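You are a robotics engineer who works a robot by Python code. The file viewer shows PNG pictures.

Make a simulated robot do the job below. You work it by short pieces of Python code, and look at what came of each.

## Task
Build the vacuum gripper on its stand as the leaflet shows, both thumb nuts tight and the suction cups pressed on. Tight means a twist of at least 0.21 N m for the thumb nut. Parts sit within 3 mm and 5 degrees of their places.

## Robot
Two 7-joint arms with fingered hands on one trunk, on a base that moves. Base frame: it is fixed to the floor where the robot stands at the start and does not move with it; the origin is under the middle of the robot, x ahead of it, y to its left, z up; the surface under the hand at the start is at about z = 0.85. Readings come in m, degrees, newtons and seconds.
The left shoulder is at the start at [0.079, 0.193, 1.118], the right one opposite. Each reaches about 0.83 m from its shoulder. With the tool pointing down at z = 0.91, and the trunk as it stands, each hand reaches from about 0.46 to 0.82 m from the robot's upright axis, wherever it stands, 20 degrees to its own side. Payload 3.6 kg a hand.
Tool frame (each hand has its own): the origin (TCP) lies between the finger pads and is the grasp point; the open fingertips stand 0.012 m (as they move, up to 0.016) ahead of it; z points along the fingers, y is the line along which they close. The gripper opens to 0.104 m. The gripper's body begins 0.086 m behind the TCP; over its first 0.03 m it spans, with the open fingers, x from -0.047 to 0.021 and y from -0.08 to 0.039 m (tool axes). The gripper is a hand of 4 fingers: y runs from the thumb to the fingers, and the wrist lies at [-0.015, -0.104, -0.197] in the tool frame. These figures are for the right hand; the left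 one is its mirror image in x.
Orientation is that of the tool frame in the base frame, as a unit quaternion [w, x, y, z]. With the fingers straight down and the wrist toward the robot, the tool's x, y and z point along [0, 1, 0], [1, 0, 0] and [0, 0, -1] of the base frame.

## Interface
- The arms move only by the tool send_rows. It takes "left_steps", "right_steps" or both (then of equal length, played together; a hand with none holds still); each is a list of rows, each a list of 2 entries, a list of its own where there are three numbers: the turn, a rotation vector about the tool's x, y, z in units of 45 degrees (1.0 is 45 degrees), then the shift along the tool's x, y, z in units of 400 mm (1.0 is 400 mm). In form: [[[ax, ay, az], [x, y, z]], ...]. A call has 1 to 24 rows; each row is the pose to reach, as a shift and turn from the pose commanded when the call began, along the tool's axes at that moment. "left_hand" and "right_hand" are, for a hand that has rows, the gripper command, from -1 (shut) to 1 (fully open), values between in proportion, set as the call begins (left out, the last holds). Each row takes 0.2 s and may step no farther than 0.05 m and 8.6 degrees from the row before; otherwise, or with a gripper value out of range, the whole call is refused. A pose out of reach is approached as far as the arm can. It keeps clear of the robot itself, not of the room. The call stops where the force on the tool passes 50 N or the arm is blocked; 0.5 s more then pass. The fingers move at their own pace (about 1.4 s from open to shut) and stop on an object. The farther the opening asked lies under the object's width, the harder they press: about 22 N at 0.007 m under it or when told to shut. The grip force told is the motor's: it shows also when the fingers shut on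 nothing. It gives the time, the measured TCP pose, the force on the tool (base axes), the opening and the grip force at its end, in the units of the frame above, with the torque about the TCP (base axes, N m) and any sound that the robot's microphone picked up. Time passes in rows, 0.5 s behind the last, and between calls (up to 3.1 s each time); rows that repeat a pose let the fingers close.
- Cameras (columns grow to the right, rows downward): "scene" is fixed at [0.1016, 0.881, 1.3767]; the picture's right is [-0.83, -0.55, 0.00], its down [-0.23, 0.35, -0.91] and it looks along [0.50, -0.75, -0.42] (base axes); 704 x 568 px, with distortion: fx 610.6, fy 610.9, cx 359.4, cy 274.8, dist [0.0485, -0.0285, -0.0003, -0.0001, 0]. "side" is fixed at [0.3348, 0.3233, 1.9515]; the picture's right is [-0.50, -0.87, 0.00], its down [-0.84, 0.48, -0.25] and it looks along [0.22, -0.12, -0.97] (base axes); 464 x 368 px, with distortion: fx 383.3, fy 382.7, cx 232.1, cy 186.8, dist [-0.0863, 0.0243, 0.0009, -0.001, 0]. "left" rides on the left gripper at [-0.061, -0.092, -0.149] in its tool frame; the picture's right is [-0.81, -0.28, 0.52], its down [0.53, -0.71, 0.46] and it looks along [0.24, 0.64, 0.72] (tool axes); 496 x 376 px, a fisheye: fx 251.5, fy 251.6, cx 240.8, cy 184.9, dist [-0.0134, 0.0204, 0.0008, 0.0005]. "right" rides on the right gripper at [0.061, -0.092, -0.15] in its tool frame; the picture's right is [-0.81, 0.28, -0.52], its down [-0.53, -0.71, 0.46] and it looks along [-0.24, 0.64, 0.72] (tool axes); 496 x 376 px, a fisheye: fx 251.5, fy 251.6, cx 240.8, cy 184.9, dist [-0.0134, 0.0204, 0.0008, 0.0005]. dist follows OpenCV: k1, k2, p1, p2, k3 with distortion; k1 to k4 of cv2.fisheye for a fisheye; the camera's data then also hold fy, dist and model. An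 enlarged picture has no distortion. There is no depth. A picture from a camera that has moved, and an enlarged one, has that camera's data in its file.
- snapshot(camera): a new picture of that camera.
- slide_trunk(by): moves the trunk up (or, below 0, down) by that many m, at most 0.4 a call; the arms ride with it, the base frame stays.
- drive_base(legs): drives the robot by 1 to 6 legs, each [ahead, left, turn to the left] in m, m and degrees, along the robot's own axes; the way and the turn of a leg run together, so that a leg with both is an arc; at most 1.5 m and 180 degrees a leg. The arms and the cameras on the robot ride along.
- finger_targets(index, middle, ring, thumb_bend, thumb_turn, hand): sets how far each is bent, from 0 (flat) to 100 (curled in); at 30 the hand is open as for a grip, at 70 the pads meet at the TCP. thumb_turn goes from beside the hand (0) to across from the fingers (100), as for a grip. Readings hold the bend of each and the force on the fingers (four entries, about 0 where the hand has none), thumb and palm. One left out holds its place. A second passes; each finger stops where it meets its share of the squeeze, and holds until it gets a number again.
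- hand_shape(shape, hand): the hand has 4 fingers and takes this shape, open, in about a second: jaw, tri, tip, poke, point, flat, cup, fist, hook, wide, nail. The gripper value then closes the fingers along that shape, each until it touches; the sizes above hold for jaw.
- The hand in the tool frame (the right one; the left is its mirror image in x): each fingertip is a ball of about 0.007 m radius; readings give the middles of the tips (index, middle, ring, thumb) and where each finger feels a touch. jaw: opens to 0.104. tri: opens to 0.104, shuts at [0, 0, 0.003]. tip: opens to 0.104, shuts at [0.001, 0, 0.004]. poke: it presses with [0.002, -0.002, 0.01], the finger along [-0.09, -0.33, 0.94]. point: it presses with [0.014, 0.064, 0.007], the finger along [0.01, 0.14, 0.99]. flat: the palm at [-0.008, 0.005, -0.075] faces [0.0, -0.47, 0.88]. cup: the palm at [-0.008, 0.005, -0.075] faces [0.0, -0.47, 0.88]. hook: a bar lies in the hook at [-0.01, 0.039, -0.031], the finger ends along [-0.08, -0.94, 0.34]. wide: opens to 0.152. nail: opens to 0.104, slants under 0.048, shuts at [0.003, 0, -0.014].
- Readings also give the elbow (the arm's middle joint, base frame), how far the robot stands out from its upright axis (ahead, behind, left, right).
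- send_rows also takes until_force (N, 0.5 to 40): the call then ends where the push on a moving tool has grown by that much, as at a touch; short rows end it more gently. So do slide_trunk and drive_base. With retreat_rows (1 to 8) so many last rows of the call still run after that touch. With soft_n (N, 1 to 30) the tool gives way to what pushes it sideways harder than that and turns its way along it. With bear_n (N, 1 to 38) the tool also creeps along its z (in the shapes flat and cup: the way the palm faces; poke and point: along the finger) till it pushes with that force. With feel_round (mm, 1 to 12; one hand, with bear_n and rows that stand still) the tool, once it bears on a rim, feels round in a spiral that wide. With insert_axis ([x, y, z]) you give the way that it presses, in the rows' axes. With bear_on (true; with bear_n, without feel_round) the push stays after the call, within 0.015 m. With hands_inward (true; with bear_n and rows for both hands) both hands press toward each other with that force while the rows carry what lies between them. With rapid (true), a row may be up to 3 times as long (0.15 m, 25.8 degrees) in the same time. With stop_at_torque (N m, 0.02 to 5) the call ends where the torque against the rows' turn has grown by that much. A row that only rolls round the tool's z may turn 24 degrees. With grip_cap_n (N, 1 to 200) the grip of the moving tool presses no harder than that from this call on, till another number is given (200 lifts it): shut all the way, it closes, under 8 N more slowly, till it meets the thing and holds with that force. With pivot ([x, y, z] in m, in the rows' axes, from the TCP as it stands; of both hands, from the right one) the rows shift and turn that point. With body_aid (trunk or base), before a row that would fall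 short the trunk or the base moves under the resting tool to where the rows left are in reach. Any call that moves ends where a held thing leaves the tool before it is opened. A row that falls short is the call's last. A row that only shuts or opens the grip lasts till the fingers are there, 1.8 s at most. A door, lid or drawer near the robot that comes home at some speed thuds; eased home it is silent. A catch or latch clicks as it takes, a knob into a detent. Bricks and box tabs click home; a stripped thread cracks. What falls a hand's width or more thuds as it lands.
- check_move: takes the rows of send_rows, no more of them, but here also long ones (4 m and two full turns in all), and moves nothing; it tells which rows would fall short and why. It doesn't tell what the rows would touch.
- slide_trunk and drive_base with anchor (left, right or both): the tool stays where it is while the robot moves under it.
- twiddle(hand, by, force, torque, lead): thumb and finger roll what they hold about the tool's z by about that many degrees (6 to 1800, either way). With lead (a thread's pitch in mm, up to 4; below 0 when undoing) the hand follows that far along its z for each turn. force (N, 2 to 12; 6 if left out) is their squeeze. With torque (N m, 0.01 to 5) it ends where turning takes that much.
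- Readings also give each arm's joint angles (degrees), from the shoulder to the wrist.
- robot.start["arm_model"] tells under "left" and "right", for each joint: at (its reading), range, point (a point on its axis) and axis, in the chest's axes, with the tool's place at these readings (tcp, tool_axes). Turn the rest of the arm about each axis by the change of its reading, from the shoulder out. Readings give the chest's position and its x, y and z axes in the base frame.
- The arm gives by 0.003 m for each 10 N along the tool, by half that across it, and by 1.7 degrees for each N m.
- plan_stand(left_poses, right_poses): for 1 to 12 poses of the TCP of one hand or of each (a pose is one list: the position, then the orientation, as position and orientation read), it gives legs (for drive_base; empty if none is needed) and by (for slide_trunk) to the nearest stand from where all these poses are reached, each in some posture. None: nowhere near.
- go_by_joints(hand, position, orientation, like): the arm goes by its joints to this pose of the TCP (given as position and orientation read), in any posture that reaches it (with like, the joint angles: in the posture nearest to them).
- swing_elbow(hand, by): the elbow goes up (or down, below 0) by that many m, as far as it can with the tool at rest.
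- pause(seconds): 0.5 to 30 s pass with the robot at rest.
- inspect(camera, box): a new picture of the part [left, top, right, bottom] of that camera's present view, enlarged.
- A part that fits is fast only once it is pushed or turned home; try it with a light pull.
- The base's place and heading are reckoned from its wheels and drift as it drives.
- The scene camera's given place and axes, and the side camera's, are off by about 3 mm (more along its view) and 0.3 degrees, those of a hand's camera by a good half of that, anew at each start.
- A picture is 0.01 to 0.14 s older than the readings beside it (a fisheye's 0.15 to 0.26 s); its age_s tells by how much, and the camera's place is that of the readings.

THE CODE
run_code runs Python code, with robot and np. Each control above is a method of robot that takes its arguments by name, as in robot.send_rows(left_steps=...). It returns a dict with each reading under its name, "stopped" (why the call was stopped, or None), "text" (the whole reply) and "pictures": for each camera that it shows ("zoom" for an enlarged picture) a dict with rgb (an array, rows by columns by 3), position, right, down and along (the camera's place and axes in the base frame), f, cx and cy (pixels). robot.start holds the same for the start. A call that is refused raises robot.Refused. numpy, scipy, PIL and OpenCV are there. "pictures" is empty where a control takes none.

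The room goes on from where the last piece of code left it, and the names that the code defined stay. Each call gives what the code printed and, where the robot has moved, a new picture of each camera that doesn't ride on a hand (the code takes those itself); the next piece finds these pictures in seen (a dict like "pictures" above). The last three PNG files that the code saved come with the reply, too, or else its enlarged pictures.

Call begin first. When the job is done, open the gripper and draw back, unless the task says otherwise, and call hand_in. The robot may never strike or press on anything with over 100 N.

Request:
begin()

```text
The code runs in /workdir/runs/start0.
t: 0.0
left_position: [0.3338, 0.3145, 1.2147]
left_orientation: [0.0, 0.707, 0.707, 0.0]
left_contact_force: [0.6, -0.6, -0.3]
left_torque: [-0.04, 0.0, -0.01]
left_grip_width: 0.1037
left_gripper_force: 0.0
left_shape: jaw
left_bend: [30.0, 30.0, 30.0, 30.0, 97.0]
left_finger forces: [0.0, 0.1, 0.0, 0.0, 0.0, 0.0]
left_fingertips: [[-0.0056, 0.0575, 0.0024], [0.0112, 0.0581, 0.0035], [0.0284, 0.0595, 0.0002], [-0.0005, -0.0592, 0.0022]]
left_joint angles: [46.6, 106.5, 41.6, 118.3, 112.5, -98.5, 38.9]
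left_elbow: [0.069, 0.4857, 1.2264]
right_position: [0.4534, -0.0694, 1.2059]
right_orientation: [0.0, 0.708, 0.706, 0.001]
right_contact_force: [1.0, -0.7, -0.3]
right_torque: [-0.01, 0.03, 0.01]
right_grip_width: 0.1036
right_gripper_force: 0.0
right_shape: jaw
right_bend: [30.0, 30.0, 30.0, 30.0, 97.0]
right_finger forces: [0.0, 0.0, 0.0, 0.0, 0.1, 0.0]
right_fingertips: [[0.0056, 0.058, 0.0027], [-0.0112, 0.0591, 0.0045], [-0.0283, 0.0589, -0.0002], [-0.0005, -0.0593, 0.0026]]
right_joint angles: [144.8, 29.5, -60.1, 106.0, 84.0, -115.2, 72.1]
right_elbow: [0.332, -0.3228, 1.2435]
trunk travel left (down, up): [-0.35, 0.186]
robot x, y, heading: [-0.003, 0.0021, -0.2]
stands out: [0.53, 0.273, 0.56, 0.396]
chest position: [0.0615, 0.0002, 1.1275]
chest axes: [[0.8515, 0.0, -0.5243], [0.0, 1.0, 0.0], [0.5243, 0.0, 0.8515]]
at 0 s; pictures: scene, side
```

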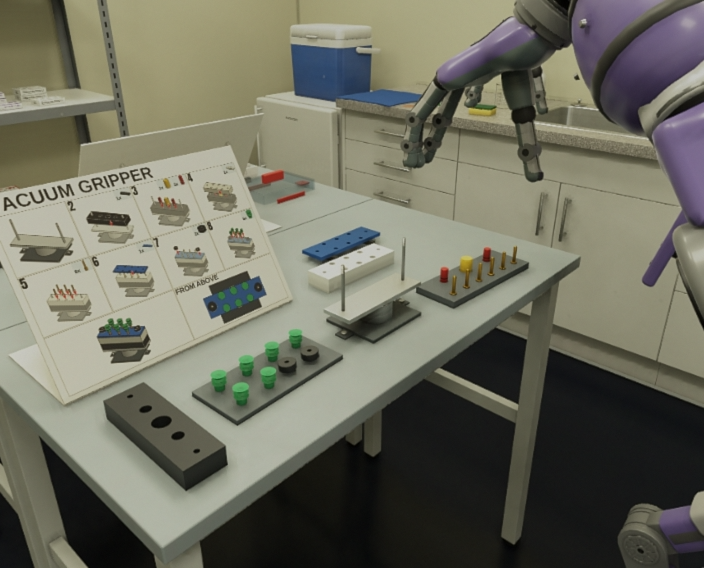

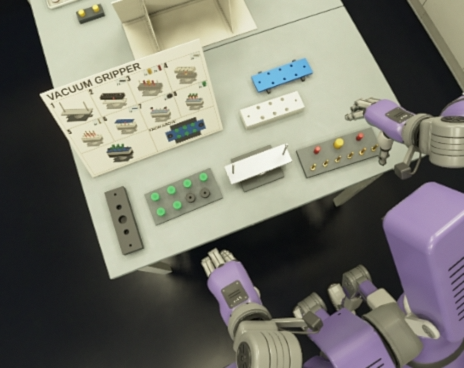

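```python
from PIL import Image
import cv2, json
print(robot.start.keys())
def save(p,name):
    Image.fromarray(p['rgb']).save(name)
r=robot.inspect(camera='scene',box=[0,140,150,290]); save(r['pictures']['zoom'],'a.png')
print({k:v for k,v in r['pictures']['zoom'].items() if k!='rgb'}, r['pictures']['zoom']['rgb'].shape)
r=robot.inspect(camera='scene',box=[130,140,280,290]); save(r['pictures']['zoom'],'b.png')
r=robot.inspect(camera='scene',box=[20,230,300,410]); save(r['pictures']['zoom'],'c.png')
print(robot.start['arm_model'])
```

```text
dict_keys(['stopped', 'text', 't', 'left_position', 'left_orientation', 'left_contact_force', 'left_torque', 'left_grip_width', 'left_gripper_force', 'left_shape', 'left_bend', 'left_finger forces', 'left_fingertips', 'left_joint angles', 'left_elbow', 'right_position', 'right_orientation', 'right_contact_force', 'right_torque', 'right_grip_width', 'right_gripper_force', 'right_shape', 'right_bend', 'right_finger forces', 'right_fingertips', 'right_joint angles', 'right_elbow', 'trunk travel left (down, up)', 'robot x, y, heading', 'stands out', 'chest position', 'chest axes', 'pictures', 'arm_model'])
{'position': array([0.1016, 0.881 , 1.3767]), 'right': array([-0.8335, -0.5526,  0.    ]), 'down': array([-0.2341,  0.3532, -0.9058]), 'along': array([ 0.5005, -0.7549, -0.4237]), 'f': 2336.9, 'cx': 1376.2, 'cy': 511.7, 'age_s': 0.026} (570, 704, 3)
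{'left': {'at': [46.63, 106.52, 41.57, 118.34, 112.54, -98.47, 38.89], 'range': [[-66.0, 170.0], [-23.0, 147.0], [-147.0, 147.0], [2.0, 144.0], [-164.0, 164.0], [-115.0, 115.0], [-172.0, 172.0]], 'point': [[0.02, 0.1246, 0.0], [0.02, 0.1926, 0.0], [0.0006, 0.2823, 0.0183], [-0.043, 0.4862, 0.0895], [-0.0344, 0.451, 0.1791], [-0.0064, 0.3293, 0.33], [0.0449, 0.3293, 0.31]], 'axis': [[0.0, -1.0, 0.0], [0.6867, 0.0, 0.7269], [0.2068, -0.9587, -0.1953], [0.9771, 0.2128, -0.0101], [-0.1432, 0.6212, -0.7705], [-0.229, -0.7782, -0.5848], [-0.9312, 0.0001, 0.3645]], 'slides': [False, False, False, False, False, False, False], 'tcp': [0.186, 0.3143, 0.2168], 'tool_axes': [[0.0002, 1.0, 0.0002], [0.8515, -0.0002, 0.5244], [0.5244, 0.0, -0.8515]]}, 'right': {'at': [144.77, 29.5, -60.08, 106.02, 84.0, -115.17, 72.08], 'range': [[-66.0, 170.0], [-23.0, 147.0], [-147.0, 147.0], [2.0, 144.0], [-164.0, 164.0], [-115.0, 115.0], [-172.0, 172.0]], 'point': [[0.02, -0.1246, 0.0], [0.02, -0.1926, 0.0], [0.067, -0.2387, 0.0665], [0.172, -0.3242, 0.2404], [0.1577, -0.2526, 0.3037], [0.1002, -0.084, 0.385], [0.1514, -0.084, 0.365]], 'axis': [[0.0, -1.0, 0.0], [0.8168, 0.0, -0.5769], [0.5021, -0.4924, 0.711], [-0.8496, -0.4341, 0.2994], [-0.2936, 0.861, 0.4154], [0.3469, -0.309, 0.8856], [0.9311, -0.0004, -0.3649]], 'slides': [False, False, False, False, False, False, False], 'tcp': [0.2925, -0.0691, 0.2718], 'tool_axes': [[0.0009, 1.0, 0.001], [0.8517, -0.0013, 0.524], [0.524, 0.0004, -0.8517]]}}
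at 0 s; pictures: a.png, b.png, c.png
```

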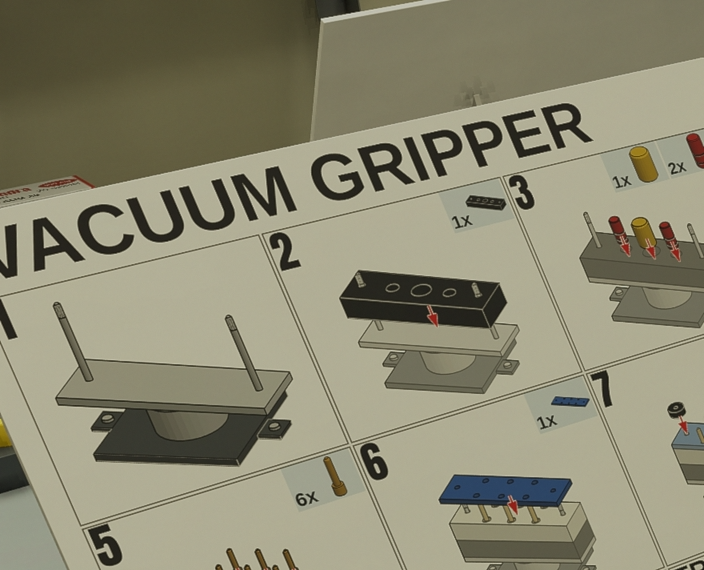

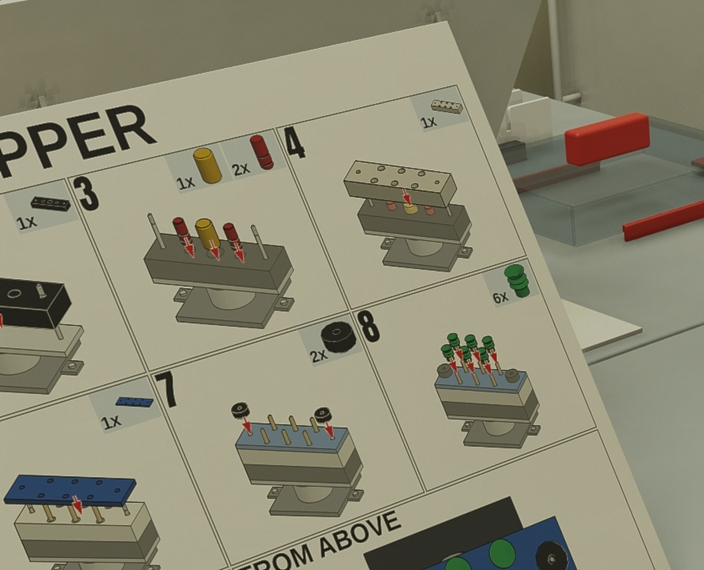

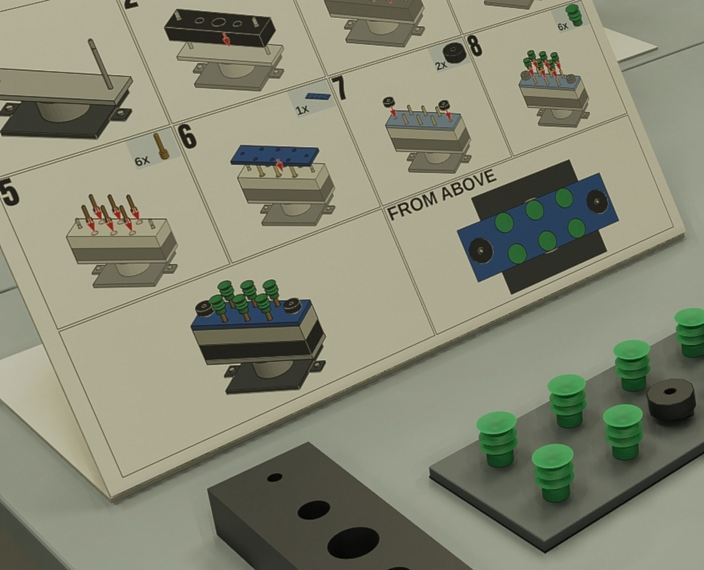

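```python
def zoom(cam,box,name=None):
    r=robot.inspect(camera=cam,box=[int(b) for b in box]); p=r['pictures']['zoom']
    if name: save(p,name)
    return p
ims=[zoom('scene',b)['rgb'] for b in ([70,175,150,255],[130,165,210,240],[185,155,265,230],[25,250,115,330])]
ims=[cv2.resize(i,(704,570)) for i in ims]
Image.fromarray(np.vstack([np.hstack(ims[:2]),np.hstack(ims[2:])])).save('a.png')
ims=[zoom('scene',b)['rgb'] for b in ([90,230,170,305],[150,215,230,290],[200,200,280,270],[85,300,175,375])]
ims=[cv2.resize(i,(704,570)) for i in ims]
Image.fromarray(np.vstack([np.hstack(ims[:2]),np.hstack(ims[2:])])).save('b.png')
ims=[zoom('scene',b)['rgb'] for b in ([295,210,415,305],[410,225,535,320],[310,230,445,350],[185,315,350,430])]
ims=[cv2.resize(i,(704,570)) for i in ims]
Image.fromarray(np.vstack([np.hstack(ims[:2]),np.hstack(ims[2:])])).save('c.png')
```

```text
at 0 s; pictures: a.png, b.png, c.png
```

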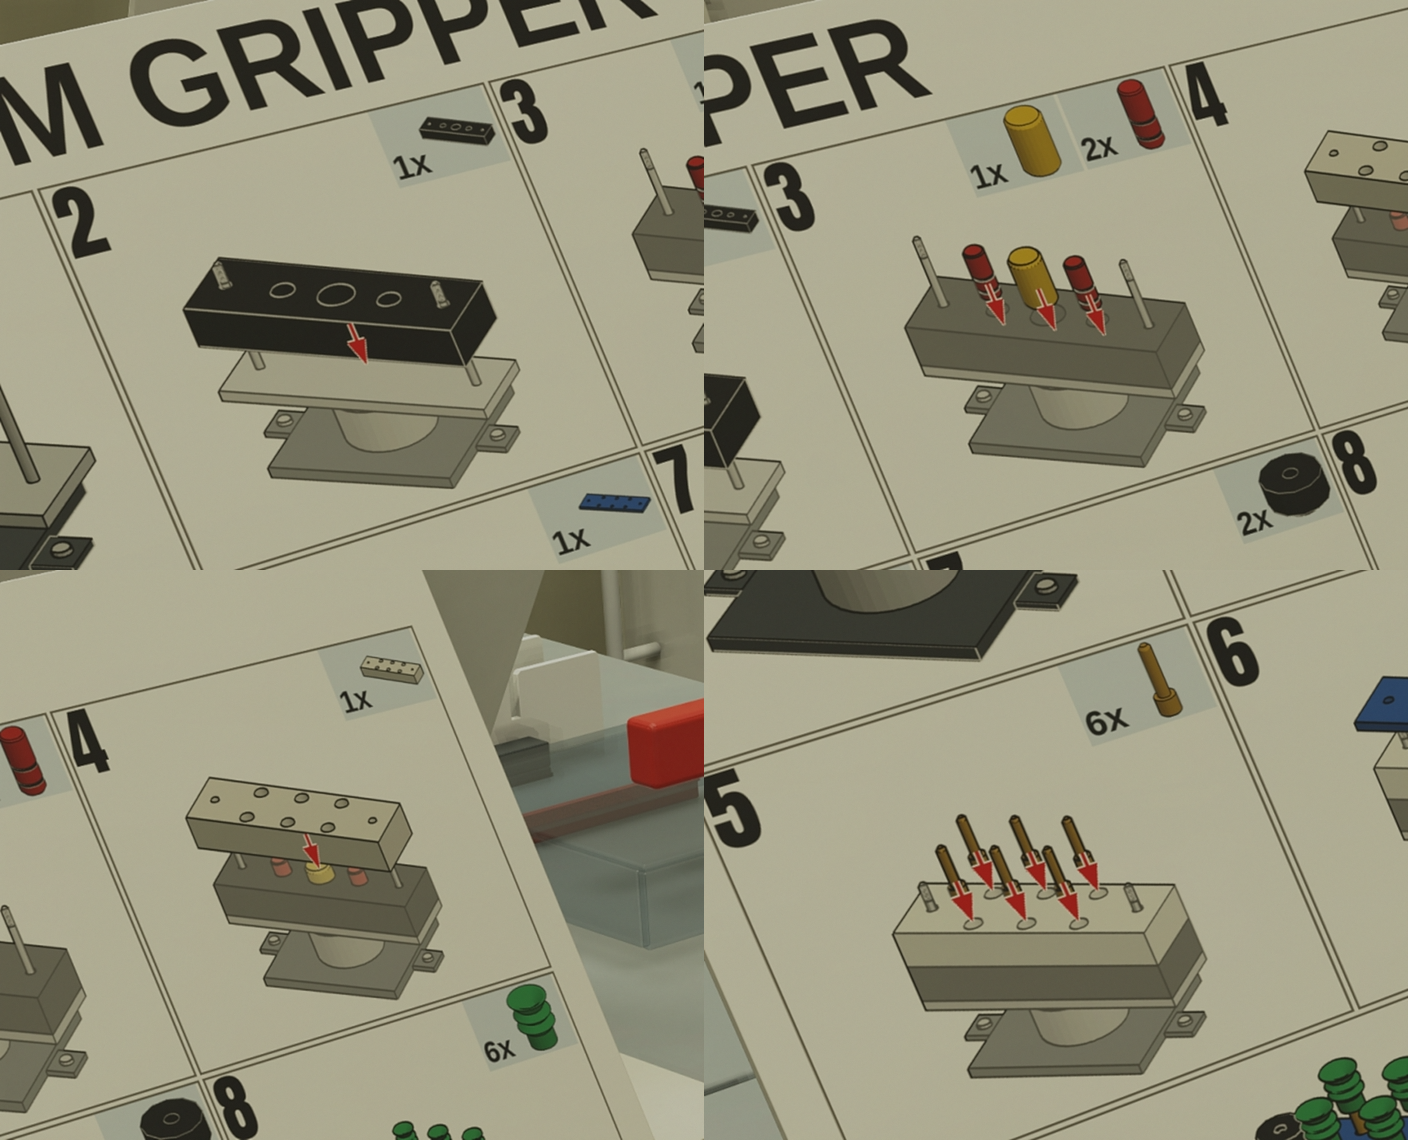

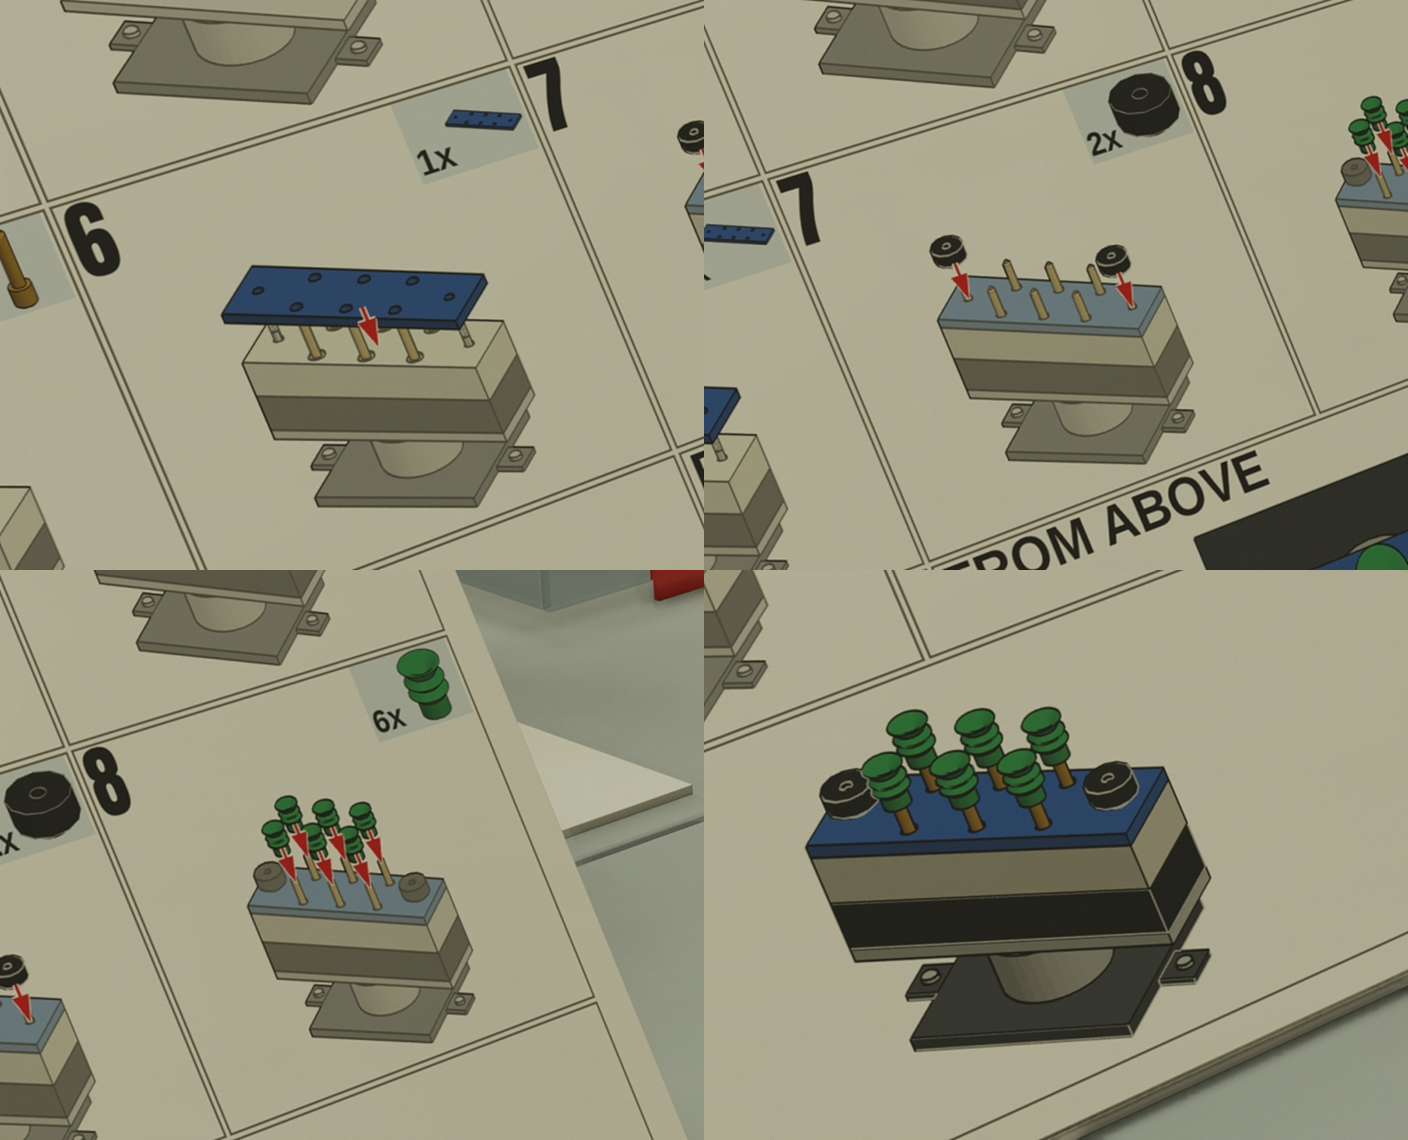

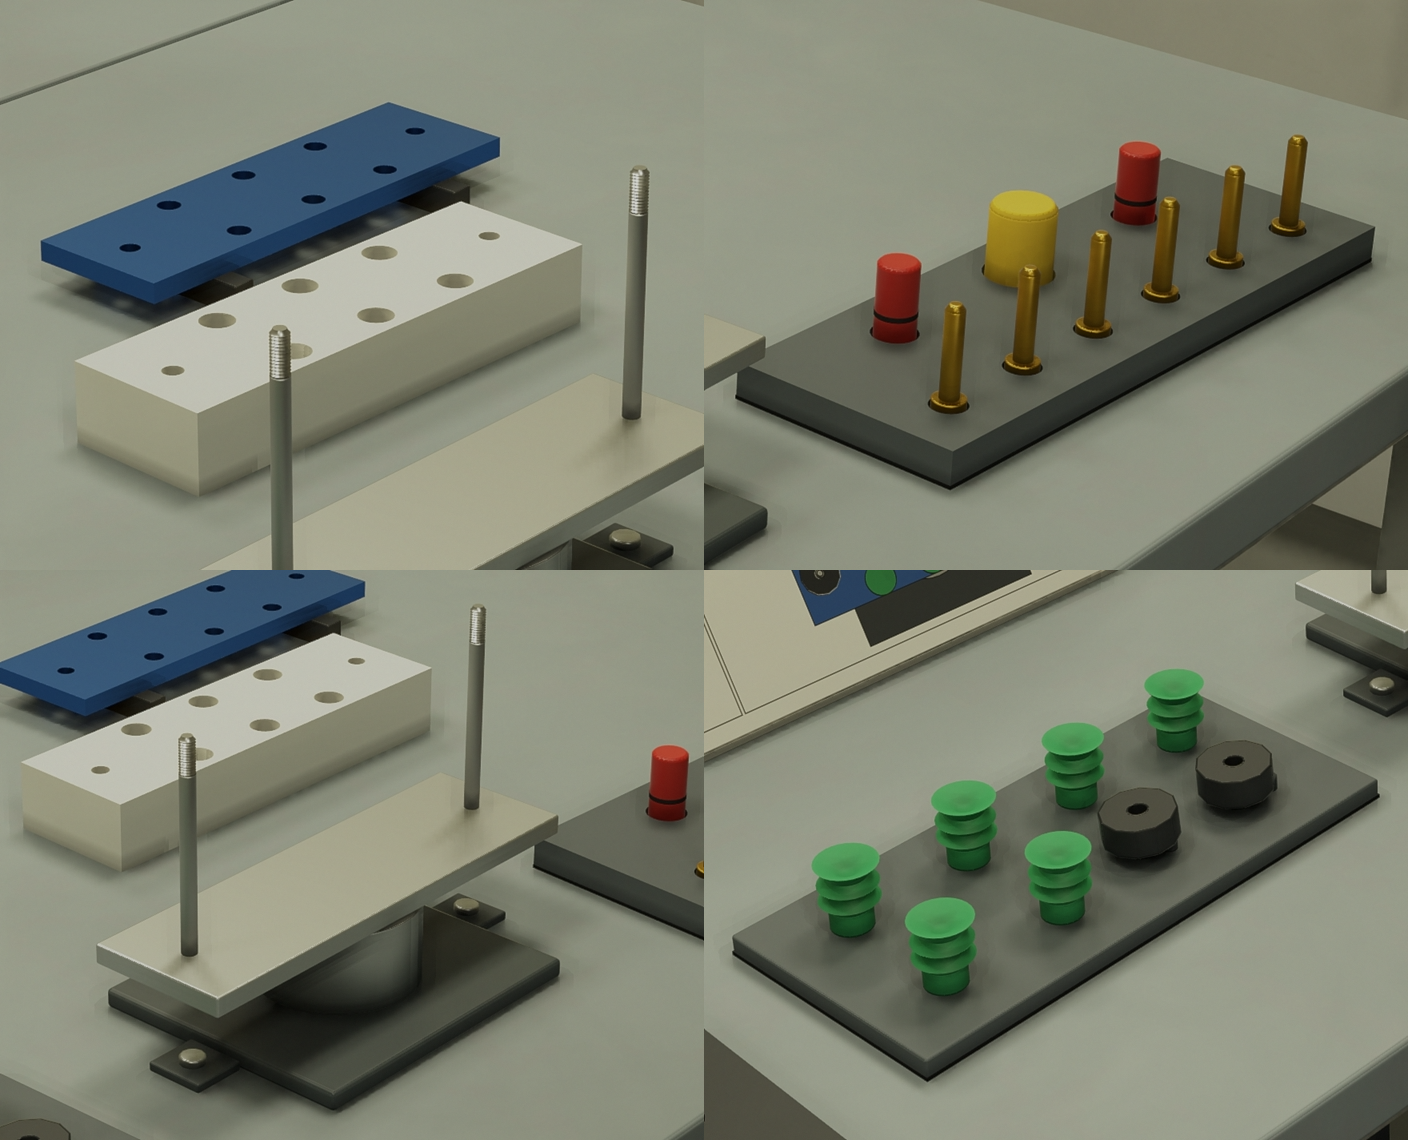

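```python
Z={}
def zz(key,cam,box,name=None):
    p=zoom(cam,box,name); Z[key]=p; return p
p=zz('s1','side',[215,115,305,205],'a.png'); print(p['rgb'].shape,p['f'])
p=zz('s2','side',[230,50,325,135],'b.png')
p=zz('s3','side',[290,115,385,190],'c.png')
```

```text
(374, 464, 3) 1579.5
at 0 s; pictures: a.png, b.png, c.png
```

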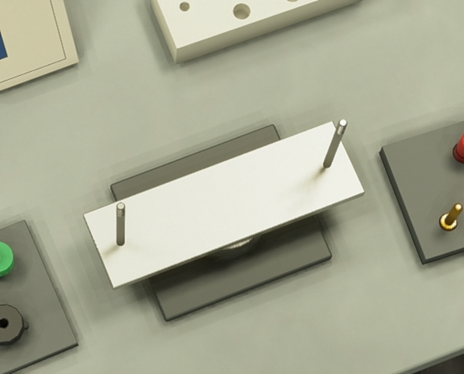

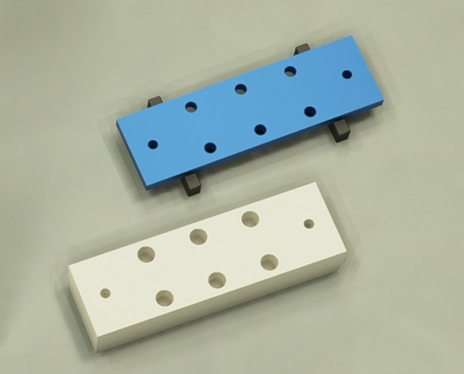

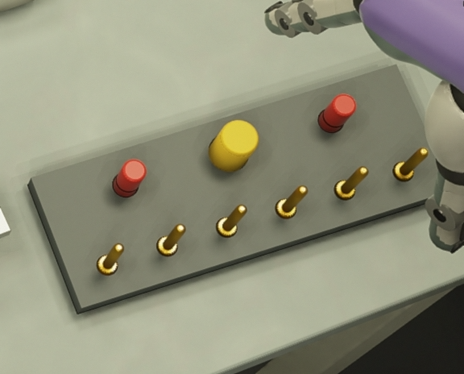

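```python
p=zz('s4','side',[85,175,175,265],'a.png'); print(p['rgb'].shape,p['f'])
p=zz('s5','side',[140,155,230,230],'b.png')
p=zz('c5','scene',[95,375,240,495],'c.png')
```

```text
(374, 464, 3) 1567.7
at 0 s; pictures: a.png, b.png, c.png
```

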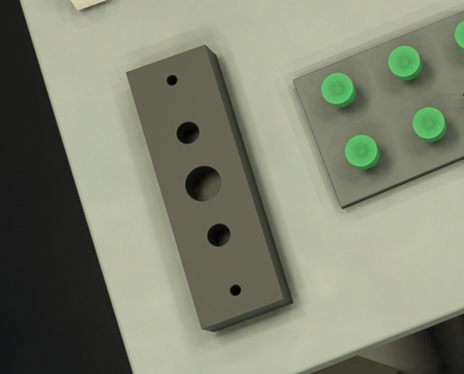

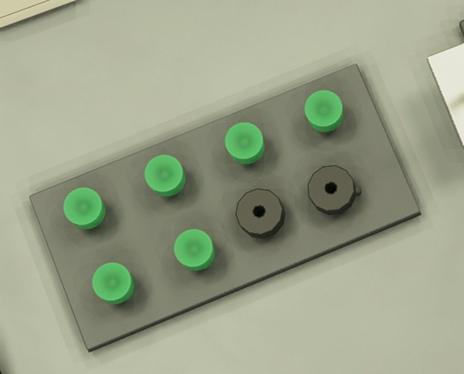

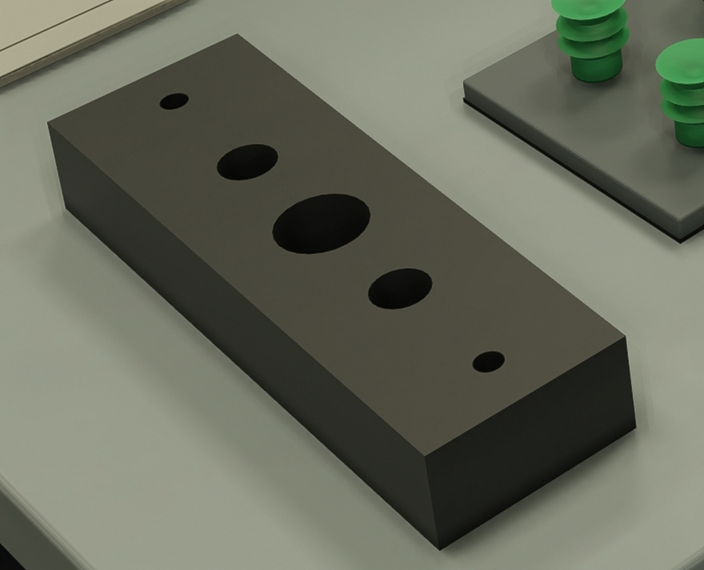

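```python
np.set_printoptions(precision=4,suppress=True,linewidth=160)
from scipy.spatial.transform import Rotation as Rot
def ray(p,u,v):
    x=(u-p['cx'])/p['f']; y=(v-p['cy'])/p.get('fy',p['f'])
    d=np.array(p['right'])*x+np.array(p['down'])*y+np.array(p['along'])
    return np.array(p['position'],float), d/np.linalg.norm(d)
def proj(p,X):
    d=np.array(X)-np.array(p['position']); z=d@p['along']
    return np.array([p['cx']+p['f']*(d@p['right'])/z, p['cy']+p.get('fy',p['f'])*(d@p['down'])/z])
def onz(p,u,v,z):
    o,d=ray(p,u,v); return o+d*(z-o[2])/d[2]
def tri(*obs):
    A=np.zeros((3,3)); b=np.zeros(3); rs=[]
    for p,u,v in obs:
        o,d=ray(p,u,v); M=np.eye(3)-np.outer(d,d); A+=M; b+=M@o; rs.append((o,M))
    X=np.linalg.solve(A,b)
    return X, [round(float(np.linalg.norm(M@(X-o))*1000),1) for o,M in rs]
zz('c1','scene',[310,230,445,350]); zz('c2','scene',[295,210,415,305]); zz('c3','scene',[410,225,535,320]); zz('c4','scene',[185,315,350,430])
for k in Z: print(k,Z[k]['rgb'].shape)
print('rodL top',tri((Z['s1'],121,206),(Z['c1'],187,735-570)))
print('rodR top',tri((Z['s1'],342,123),(Z['c1'],479,606-570)))
print('rodL bot',tri((Z['s1'],121,243),(Z['c1'],190,952-570)))
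print('rodR bot',tri((Z['s1'],327,165),(Z['c1'],472,805-570)))
print('stand corners')
for a,b in [((84,214),(97,945)),((112,286),(219,997)),((364,192),(558,816)),((333,122),(441,772))]:
    print(tri((Z['s1'],*a),(Z['c1'],b[0],b[1]-570)))
print('black')
for a,b in [((172,80),(174,101)),((188,132),(247,162)),((203,183),(321,223)),((219,235),(400,288)),((236,290),(488,361)),((126,72),(48,122)),((206,45),(237,34)),((282,301),(625,336)),((202,328),(425,456)),((293,303),(636,428))]:
    print(tri((Z['s4'],*a),(Z['c5'],*b)))
print('white')
for a,b in [((105,293),(173,370)),((309,224),(489,236)),((146,255),(217,320)),((198,237),(300,286)),((250,219),(379,253)),((217,280),(376,315)),((269,262),(455,281)),((68,265),(77,361)),((98,336),(198,413)),((347,250),(582,244)),((316,182),(461,201))]:
    print(tri((Z['s2'],*a),(Z['c2'],*b)))
print('blue')
for a,b in [((153,144),(130,247)),((347,74),(415,131)),((191,107),(169,205)),((241,89),(243,175)),((290,71),(315,146)),((210,148),(239,230)),((260,129),(313,199)),((310,112),(385,169)),((116,120),(41,240)),((145,186),(155,283)),((383,100),(500,138)),((352,35),(388,102))]:
    print(tri((Z['s2'],*a),(Z['c2'],*b)))
print('red,yel')
for a,b in [((133,171),(899,261)),((239,137),(1023,203)),((343,105),(1139,149)),((119,247),(956,303)),((181,228),(1030,267)),((242,209),(1101,232)),((302,189),(1169,199)),((363,170),(1235,168)),((423,152),(1298,137))]:
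    print(tri((Z['s3'],*a),(Z['c3'],b[0]-704,b[1])))
print('cups')
for a,b in [((84,207),(846,860)),((164,174),(964,797)),((244,142),(1073,739)),((324,109),(1174,684)),((112,282),(940,916)),((194,248),(1058,848)),((259,211),(1138,808)),((331,188),(1234,760))]:
    print(tri((Z['s5'],*a),(Z['c4'],b[0]-704,b[1]-570)))
```

```text
s1 (374, 464, 3)
s2 (374, 464, 3)
s3 (374, 464, 3)
s4 (374, 464, 3)
s5 (374, 464, 3)
c5 (570, 704, 3)
c1 (570, 704, 3)
c2 (570, 704, 3)
c3 (570, 704, 3)
c4 (570, 704, 3)
rodL top (array([0.6041, 0.1667, 0.9854]), [2.0, 2.0])
rodR top (array([0.5812, 0.0138, 0.9857]), [1.7, 1.7])
rodL bot (array([0.6035, 0.167 , 0.9044]), [2.2, 2.2])
rodR bot (array([0.5808, 0.0137, 0.9051]), [2.2, 2.2])
stand corners
(array([0.6347, 0.1786, 0.903 ]), [2.0, 2.0])
(array([0.5791, 0.1871, 0.904 ]), [1.1, 1.1])
(array([0.5511, 0.0012, 0.9035]), [1.9, 1.9])
(array([ 0.6062, -0.007 ,  0.9043]), [2.4, 2.4])
black
(array([0.7226, 0.4902, 0.8863]), [1.5, 1.5])
(array([0.6838, 0.4967, 0.8859]), [1.6, 1.6])
(array([0.6463, 0.5032, 0.8862]), [1.6, 1.6])
(array([0.6087, 0.5094, 0.8863]), [1.7, 1.7])
(array([0.5696, 0.5159, 0.8861]), [1.9, 1.9])
(array([0.7438, 0.5156, 0.8862]), [1.4, 1.4])
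(array([0.7341, 0.459 , 0.886 ]), [2.0, 2.0])
(array([0.5471, 0.4919, 0.8874]), [1.6, 1.6])
(array([0.5581, 0.5468, 0.8855]), [1.6, 1.6])
(array([0.5482, 0.4908, 0.8566]), [1.7, 1.7])
white
(array([0.7408, 0.0341, 0.8868]), [1.9, 1.9])
(array([ 0.7146, -0.119 ,  0.8868]), [2.2, 2.2])
(array([ 0.7516, -0.0057,  0.8871]), [2.1, 2.1])
(array([ 0.7451, -0.0451,  0.8869]), [2.0, 2.0])
(array([ 0.7388, -0.0846,  0.8867]), [2.1, 2.1])
(array([ 0.7101, -0.0395,  0.8867]), [2.0, 2.0])
(array([ 0.7036, -0.0788,  0.8866]), [2.0, 2.0])
(array([0.772 , 0.0456, 0.8866]), [1.3, 1.3])
(array([0.7154, 0.0549, 0.8862]), [2.0, 2.0])
(array([ 0.684 , -0.1318,  0.8863]), [2.1, 2.1])
(array([ 0.7401, -0.1409,  0.887 ]), [2.3, 2.3])
blue
(array([ 0.8287, -0.0586,  0.8771]), [2.0, 2.0])
(array([ 0.8066, -0.2123,  0.8771]), [2.1, 2.1])
(array([ 0.8407, -0.0983,  0.8772]), [2.1, 2.1])
(array([ 0.8352, -0.1379,  0.8771]), [2.2, 2.2])
(array([ 0.8295, -0.1771,  0.8774]), [2.0, 2.0])
(array([ 0.8051, -0.0929,  0.8772]), [2.1, 2.1])
(array([ 0.8001, -0.1328,  0.877 ]), [2.0, 2.0])
(array([ 0.7936, -0.1716,  0.8776]), [2.2, 2.2])
(array([ 0.8586, -0.045 ,  0.8777]), [1.9, 1.9])
(array([ 0.8017, -0.0364,  0.8777]), [1.3, 1.3])
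(array([ 0.775 , -0.2236,  0.8774]), [1.9, 1.9])
(array([ 0.8324, -0.233 ,  0.8772]), [2.3, 2.3])
red,yel
(array([ 0.5473, -0.0865,  0.8977]), [2.0, 2.0])
(array([ 0.5335, -0.1555,  0.8971]), [2.1, 2.1])
(array([ 0.519 , -0.223 ,  0.8974]), [2.2, 2.2])
(array([ 0.5091, -0.0491,  0.9067]), [2.1, 2.1])
(array([ 0.5008, -0.088 ,  0.9066]), [2.4, 2.4])
(array([ 0.4925, -0.1265,  0.9069]), [2.4, 2.4])
(array([ 0.4847, -0.1654,  0.9068]), [2.1, 2.1])
(array([ 0.4764, -0.2047,  0.9064]), [2.1, 2.1])
(array([ 0.4677, -0.2428,  0.907 ]), [2.2, 2.2])
cups
(array([0.6584, 0.3927, 0.8897]), [2.2, 2.2])
(array([0.6527, 0.3436, 0.8896]), [1.9, 1.9])
(array([0.6467, 0.2945, 0.8894]), [2.0, 2.0])
(array([0.6412, 0.2448, 0.8892]), [2.1, 2.1])
(array([0.6113, 0.3987, 0.8898]), [2.0, 2.0])
(array([0.6057, 0.3491, 0.8895]), [2.1, 2.1])
(array([0.6082, 0.3062, 0.8809]), [1.8, 1.8])
(array([0.5996, 0.2635, 0.8809]), [1.9, 1.9])
at 0 s; pictures: 024_zoom.png, 025_zoom.png, 026_zoom.png
```

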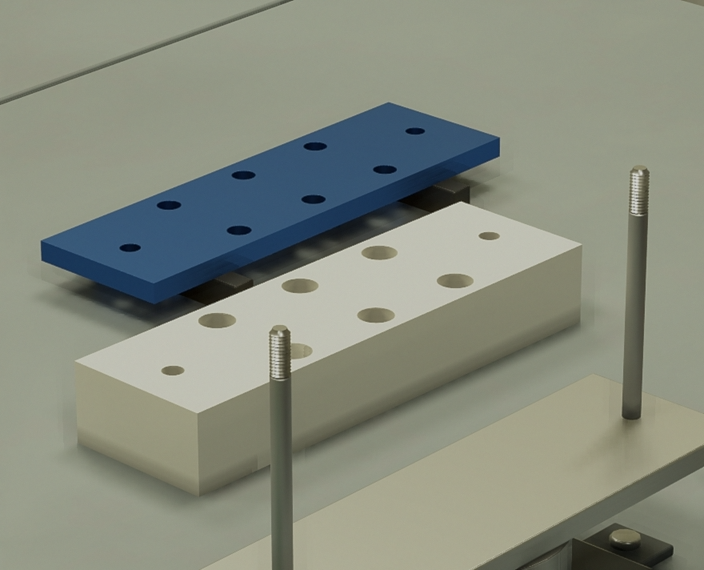

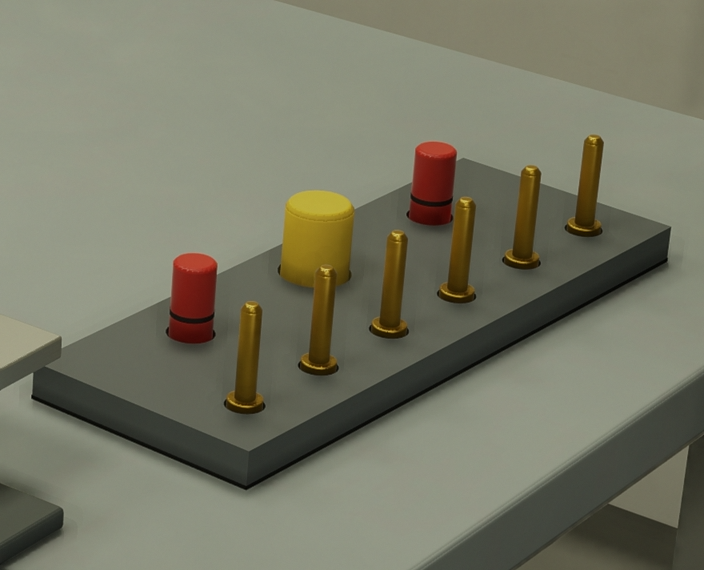

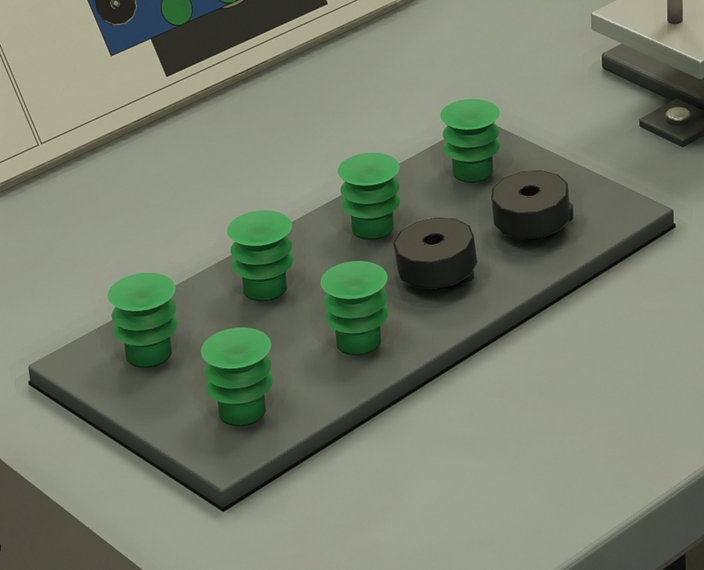

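```python
R0=np.array([[0,1,0],[1,0,0],[0,0,-1.]]).T
def Ryaw(a): return Rot.from_euler('z',a,degrees=True).as_matrix()@R0
def q2R(q): return Rot.from_quat([q[1],q[2],q[3],q[0]]).as_matrix()
def R2q(R):
    q=Rot.from_matrix(R).as_quat(); return [float(q[3]),float(q[0]),float(q[1]),float(q[2])]
S=dict(robot.start)
def upd(r):
    for k,v in r.items():
        if k not in('pictures',): S[k]=v
    return r
def pose(h): return np.array(S[h+'_position'],float), q2R(S[h+'_orientation'])
def mkrows(h,p,R,step=0.04,astep=7.0,n=None):
    p0,Rc=pose(h)
    dp=Rc.T@(np.array(p)-p0); rv=Rot.from_matrix(Rc.T@R).as_rotvec(degrees=True)
    if n is None: n=int(max(1,np.ceil(np.linalg.norm(dp)/step),np.ceil(np.linalg.norm(rv)/astep)))
    return [[list(map(float,rv*(i/n)/45)),list(map(float,dp*(i/n)/0.4))] for i in range(1,n+1)]
def chk(h,p,R):
    r=robot.check_move(**{h+'_steps':mkrows(h,p,R,n=6)}); return r['text']
a=robot.snapshot(camera='left'); b=robot.snapshot(camera='right')
print(a['text']); print({k:v for k,v in a['pictures']['left'].items() if k!='rgb'})
Image.fromarray(np.hstack([a['pictures']['left']['rgb'],b['pictures']['right']['rgb']])).save('a.png')
print(chk('left',[0.646,0.503,0.87],Ryaw(80.5)))
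print(chk('right',[0.818,-0.135,0.87],Ryaw(-8)))
print(chk('right',[0.47,-0.24,0.89],Ryaw(-8)))
print(chk('right',[0.51,-0.05,0.89],Ryaw(-8)))
print(chk('right',[0.59,0.09,0.92],Ryaw(-8)))
print(chk('left',[0.59,0.09,0.92],Ryaw(-8)))
```

```text
taken
{'position': array([0.2425, 0.2543, 1.3653]), 'right': array([-0.274 , -0.8105, -0.5177]), 'down': array([-0.7139,  0.5321, -0.4552]), 'along': array([ 0.6444,  0.2448, -0.7245]), 'f': 251.5, 'cx': 240.8, 'cy': 184.9, 'fy': 251.6, 'dist': array([-0.0134,  0.0204,  0.0008,  0.0005]), 'model': 'fisheye', 'age_s': 0.191}
every row is in reach
left fingertips at the last pose, as now bent (base frame): [[0.662, 0.559, 0.867], [0.645, 0.563, 0.866], [0.629, 0.567, 0.87], [0.637, 0.445, 0.868]]
right hand would fall short: row 6 (row 6: the arm is stretched; short by 0.047 m and 1.0 degrees; no clear posture reaches the last pose from here; it does with the base 0.1 m ahead and 0.0 to the left; with body_aid the robot looks for a place from which the rows are in reach)
right fingertips at the last pose, as now bent (base frame): [[0.876, -0.136, 0.866], [0.875, -0.153, 0.865], [0.872, -0.17, 0.869], [0.759, -0.126, 0.868]]
every row is in reach
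right fingertips at the last pose, as now bent (base frame): [[0.528, -0.242, 0.887], [0.527, -0.259, 0.886], [0.524, -0.276, 0.89], [0.411, -0.232, 0.888]]
every row is in reach
right fingertips at the last pose, as now bent (base frame): [[0.568, -0.052, 0.887], [0.566, -0.069, 0.886], [0.564, -0.086, 0.89], [0.451, -0.042, 0.888]]
every row is in reach
right fingertips at the last pose, as now bent (base frame): [[0.648, 0.088, 0.917], [0.646, 0.071, 0.916], [0.644, 0.054, 0.92], [0.531, 0.098, 0.918]]
every row is in reach
left fingertips at the last pose, as now bent (base frame): [[0.647, 0.076, 0.917], [0.65, 0.092, 0.916], [0.654, 0.109, 0.92], [0.532, 0.098, 0.918]]
at 0 s; pictures: scene, side, a.png
```

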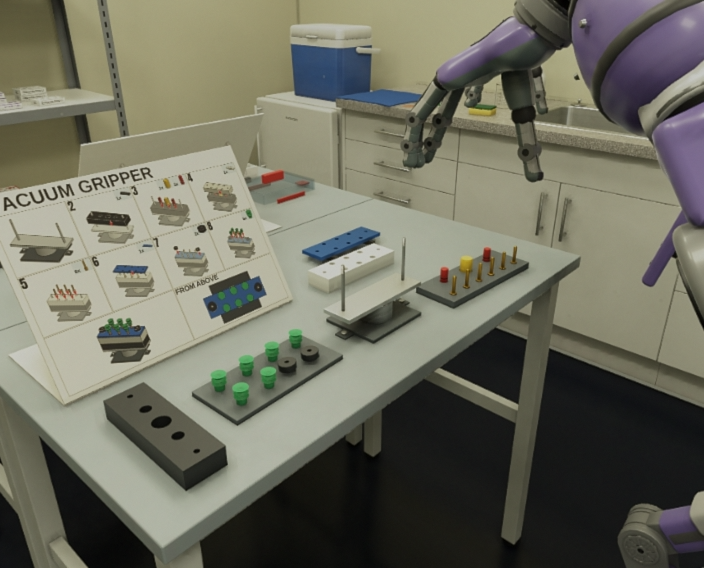

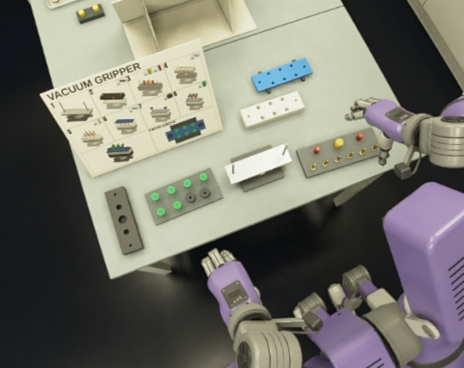

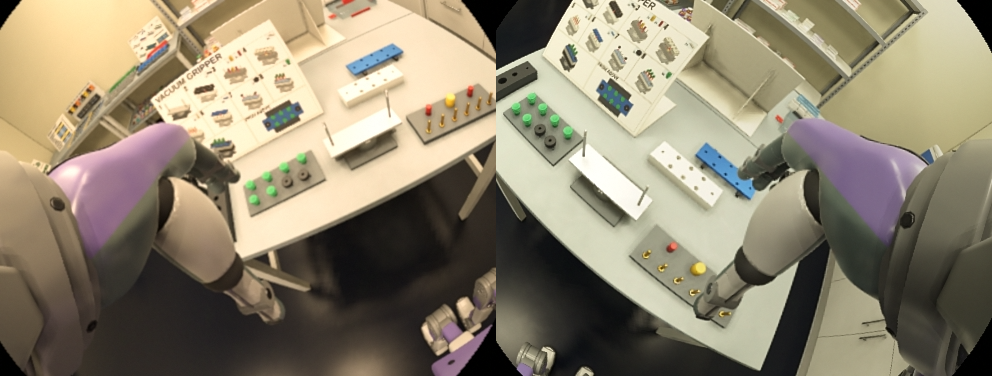

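```python
def P(p,yaw): return [float(x) for x in p]+R2q(Ryaw(yaw))
rp=[P([0.818,-0.135,0.865],-8),P([0.818,-0.135,0.95],-8),P([0.468,-0.243,0.89],-12),P([0.509,-0.049,0.89],-12),P([0.509,-0.049,1.05],-12),P([0.59,0.09,0.92],-8),P([0.59,0.09,1.06],-8),P([0.57,0.05,1.06],-8)]
lp=[P([0.646,0.503,0.865],80.5),P([0.59,0.09,0.92],-8),P([0.59,0.09,1.06],-8),P([0.6,0.26,0.87],-8),P([0.658,0.39,0.87],-8),P([0.58,0.014,0.98],-8)]
r=robot.plan_stand(left_poses=lp,right_poses=rp); print(r['text'])
r=robot.plan_stand(right_poses=rp[:2]); print(r['text'])
print(robot.start['text'])
```

```text
legs: None
by: None
legs: [[0.15, 0.075, 0.0]]
by: 0.0
t: 0.0
left_position: [0.3338, 0.3145, 1.2147]
left_orientation: [0.0, 0.707, 0.707, 0.0]
left_contact_force: [0.6, -0.6, -0.3]
left_torque: [-0.04, 0.0, -0.01]
left_grip_width: 0.1037
left_gripper_force: 0.0
left_shape: jaw
left_bend: [30.0, 30.0, 30.0, 30.0, 97.0]
left_finger forces: [0.0, 0.1, 0.0, 0.0, 0.0, 0.0]
left_fingertips: [[-0.0056, 0.0575, 0.0024], [0.0112, 0.0581, 0.0035], [0.0284, 0.0595, 0.0002], [-0.0005, -0.0592, 0.0022]]
left_joint angles: [46.6, 106.5, 41.6, 118.3, 112.5, -98.5, 38.9]
left_elbow: [0.069, 0.4857, 1.2264]
right_position: [0.4534, -0.0694, 1.2059]
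right_orientation: [0.0, 0.708, 0.706, 0.001]
right_contact_force: [1.0, -0.7, -0.3]
right_torque: [-0.01, 0.03, 0.01]
right_grip_width: 0.1036
right_gripper_force: 0.0
right_shape: jaw
right_bend: [30.0, 30.0, 30.0, 30.0, 97.0]
right_finger forces: [0.0, 0.0, 0.0, 0.0, 0.1, 0.0]
right_fingertips: [[0.0056, 0.058, 0.0027], [-0.0112, 0.0591, 0.0045], [-0.0283, 0.0589, -0.0002], [-0.0005, -0.0593, 0.0026]]
right_joint angles: [144.8, 29.5, -60.1, 106.0, 84.0, -115.2, 72.1]
right_elbow: [0.332, -0.3228, 1.2435]
trunk travel left (down, up): [-0.35, 0.186]
robot x, y, heading: [-0.003, 0.0021, -0.2]
stands out: [0.53, 0.273, 0.56, 0.396]
chest position: [0.0615, 0.0002, 1.1275]
chest axes: [[0.8515, 0.0, -0.5243], [0.0, 1.0, 0.0], [0.5243, 0.0, 0.8515]]
at 0 s; pictures: scene, side
```

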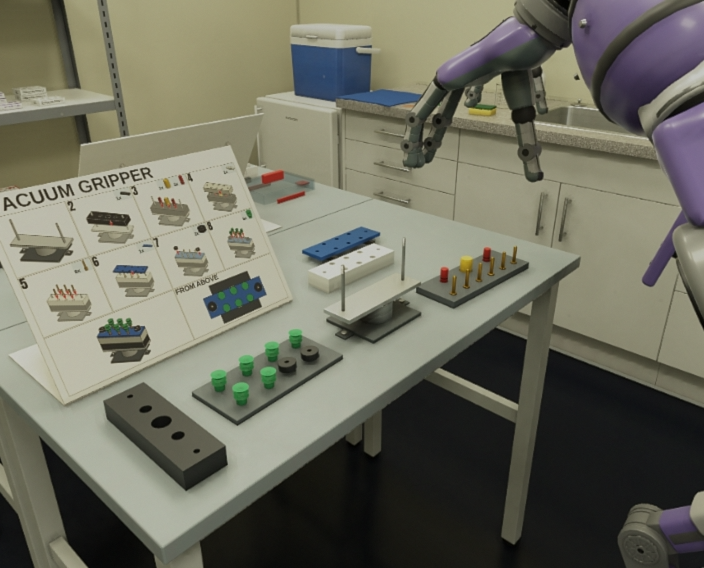

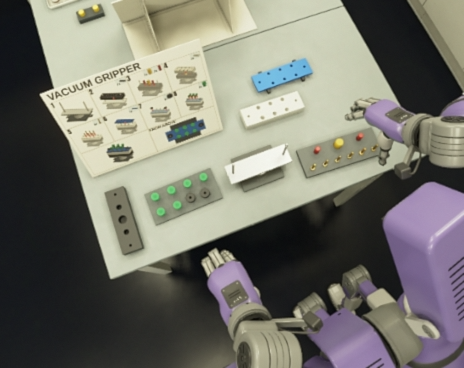

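```python
import time
CAM={c:robot.snapshot(camera=c)['pictures'][c] for c in('scene','side')}
for c in CAM: print({k:v for k,v in CAM[c].items() if k!='rgb'})
def fullproj(p,X):
    d=np.array(X,float)-np.array(p['position']); c=np.array([d@p['right'],d@p['down'],d@p['along']])
    K=np.array([[p['f'],0,p['cx']],[0,p.get('fy',p['f']),p['cy']],[0,0,1]])
    if p.get('model')=='fisheye':
        r=np.hypot(c[0],c[1]); th=np.arctan2(r,c[2]); k=p['dist']
        td=th*(1+k[0]*th**2+k[1]*th**4+k[2]*th**6+k[3]*th**8)
        return np.array([K[0,2]+K[0,0]*td*c[0]/r,K[1,2]+K[1,1]*td*c[1]/r])
    uv,_=cv2.projectPoints(c.reshape(1,1,3),np.zeros(3),np.zeros(3),K,np.array(p.get('dist',np.zeros(5)),float)); return uv.ravel()
def fullray(p,u,v):
    K=np.array([[p['f'],0,p['cx']],[0,p.get('fy',p['f']),p['cy']],[0,0,1]])
    pt=np.array([[[u,v]]],float)
    if p.get('model')=='fisheye': xy=cv2.fisheye.undistortPoints(pt,K,np.array(p['dist'],float)).ravel()
    else: xy=cv2.undistortPoints(pt,K,np.array(p.get('dist',np.zeros(5)),float)).ravel()
    d=np.array(p['right'])*xy[0]+np.array(p['down'])*xy[1]+np.array(p['along'])
    return np.array(p['position']),d/np.linalg.norm(d)
def trif(*obs):
    A=np.zeros((3,3)); b=np.zeros(3)
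    for p,u,v in obs:
        o,d=fullray(p,u,v); M=np.eye(3)-np.outer(d,d); A+=M; b+=M@o
    return np.linalg.solve(A,b)
for a,b in [((66,401),(92,177)),((291,301),(221,141)),((231,145),(201,39)),((162,565),(110,278))]:
    print(trif((CAM['scene'],*a),(CAM['side'],*b)))
for uv in [(580,258)]:
    o,d=fullray(CAM['scene'],*uv); print(o+d*(0.856-o[2])/d[2])
p=zoom('right',[130,120,260,220],'a.png'); print({k:v for k,v in p.items() if k!='rgb'},p['rgb'].shape)
print({k:v for k,v in robot.snapshot(camera='right')['pictures']['right'].items() if k!='rgb'})
```

```text
{'position': array([0.1016, 0.881 , 1.3767]), 'right': array([-0.8335, -0.5526,  0.    ]), 'down': array([-0.2341,  0.3532, -0.9058]), 'along': array([ 0.5005, -0.7549, -0.4237]), 'f': 610.6, 'cx': 359.4, 'cy': 274.8, 'fy': 610.9, 'dist': array([ 0.0485, -0.0285, -0.0003, -0.0001,  0.    ]), 'model': 'radial', 'age_s': 0.026}
{'position': array([0.3348, 0.3233, 1.9515]), 'right': array([-0.4986, -0.8668,  0.    ]), 'down': array([-0.8394,  0.4828, -0.2498]), 'along': array([ 0.2165, -0.1245, -0.9683]), 'f': 383.3, 'cx': 232.1, 'cy': 186.8, 'fy': 382.7, 'dist': array([-0.0863,  0.0243,  0.0009, -0.001 ,  0.    ]), 'model': 'radial', 'age_s': 0.033}
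[0.811  0.5297 0.8676]
[0.7216 0.1481 0.8783]
[0.8972 0.0933 1.1203]
[0.5237 0.6173 0.833 ]
[ 0.3724 -0.3759  0.856 ]
{'position': array([ 0.3601, -0.0078,  1.3559]), 'right': array([ 0.2752, -0.8099,  0.5181]), 'down': array([-0.7133, -0.5332, -0.4548]), 'along': array([ 0.6445, -0.2444, -0.7244]), 'f': 881.1, 'cx': 426.8, 'cy': 306.4, 'age_s': 0.163} (496, 496, 3)
{'position': array([ 0.3601, -0.0078,  1.3559]), 'right': array([ 0.2752, -0.8099,  0.5181]), 'down': array([-0.7133, -0.5332, -0.4548]), 'along': array([ 0.6445, -0.2444, -0.7244]), 'f': 251.5, 'cx': 240.8, 'cy': 184.9, 'fy': 251.6, 'dist': array([-0.0134,  0.0204,  0.0008,  0.0005]), 'model': 'fisheye', 'age_s': 0.163}
at 0 s; pictures: a.png
```

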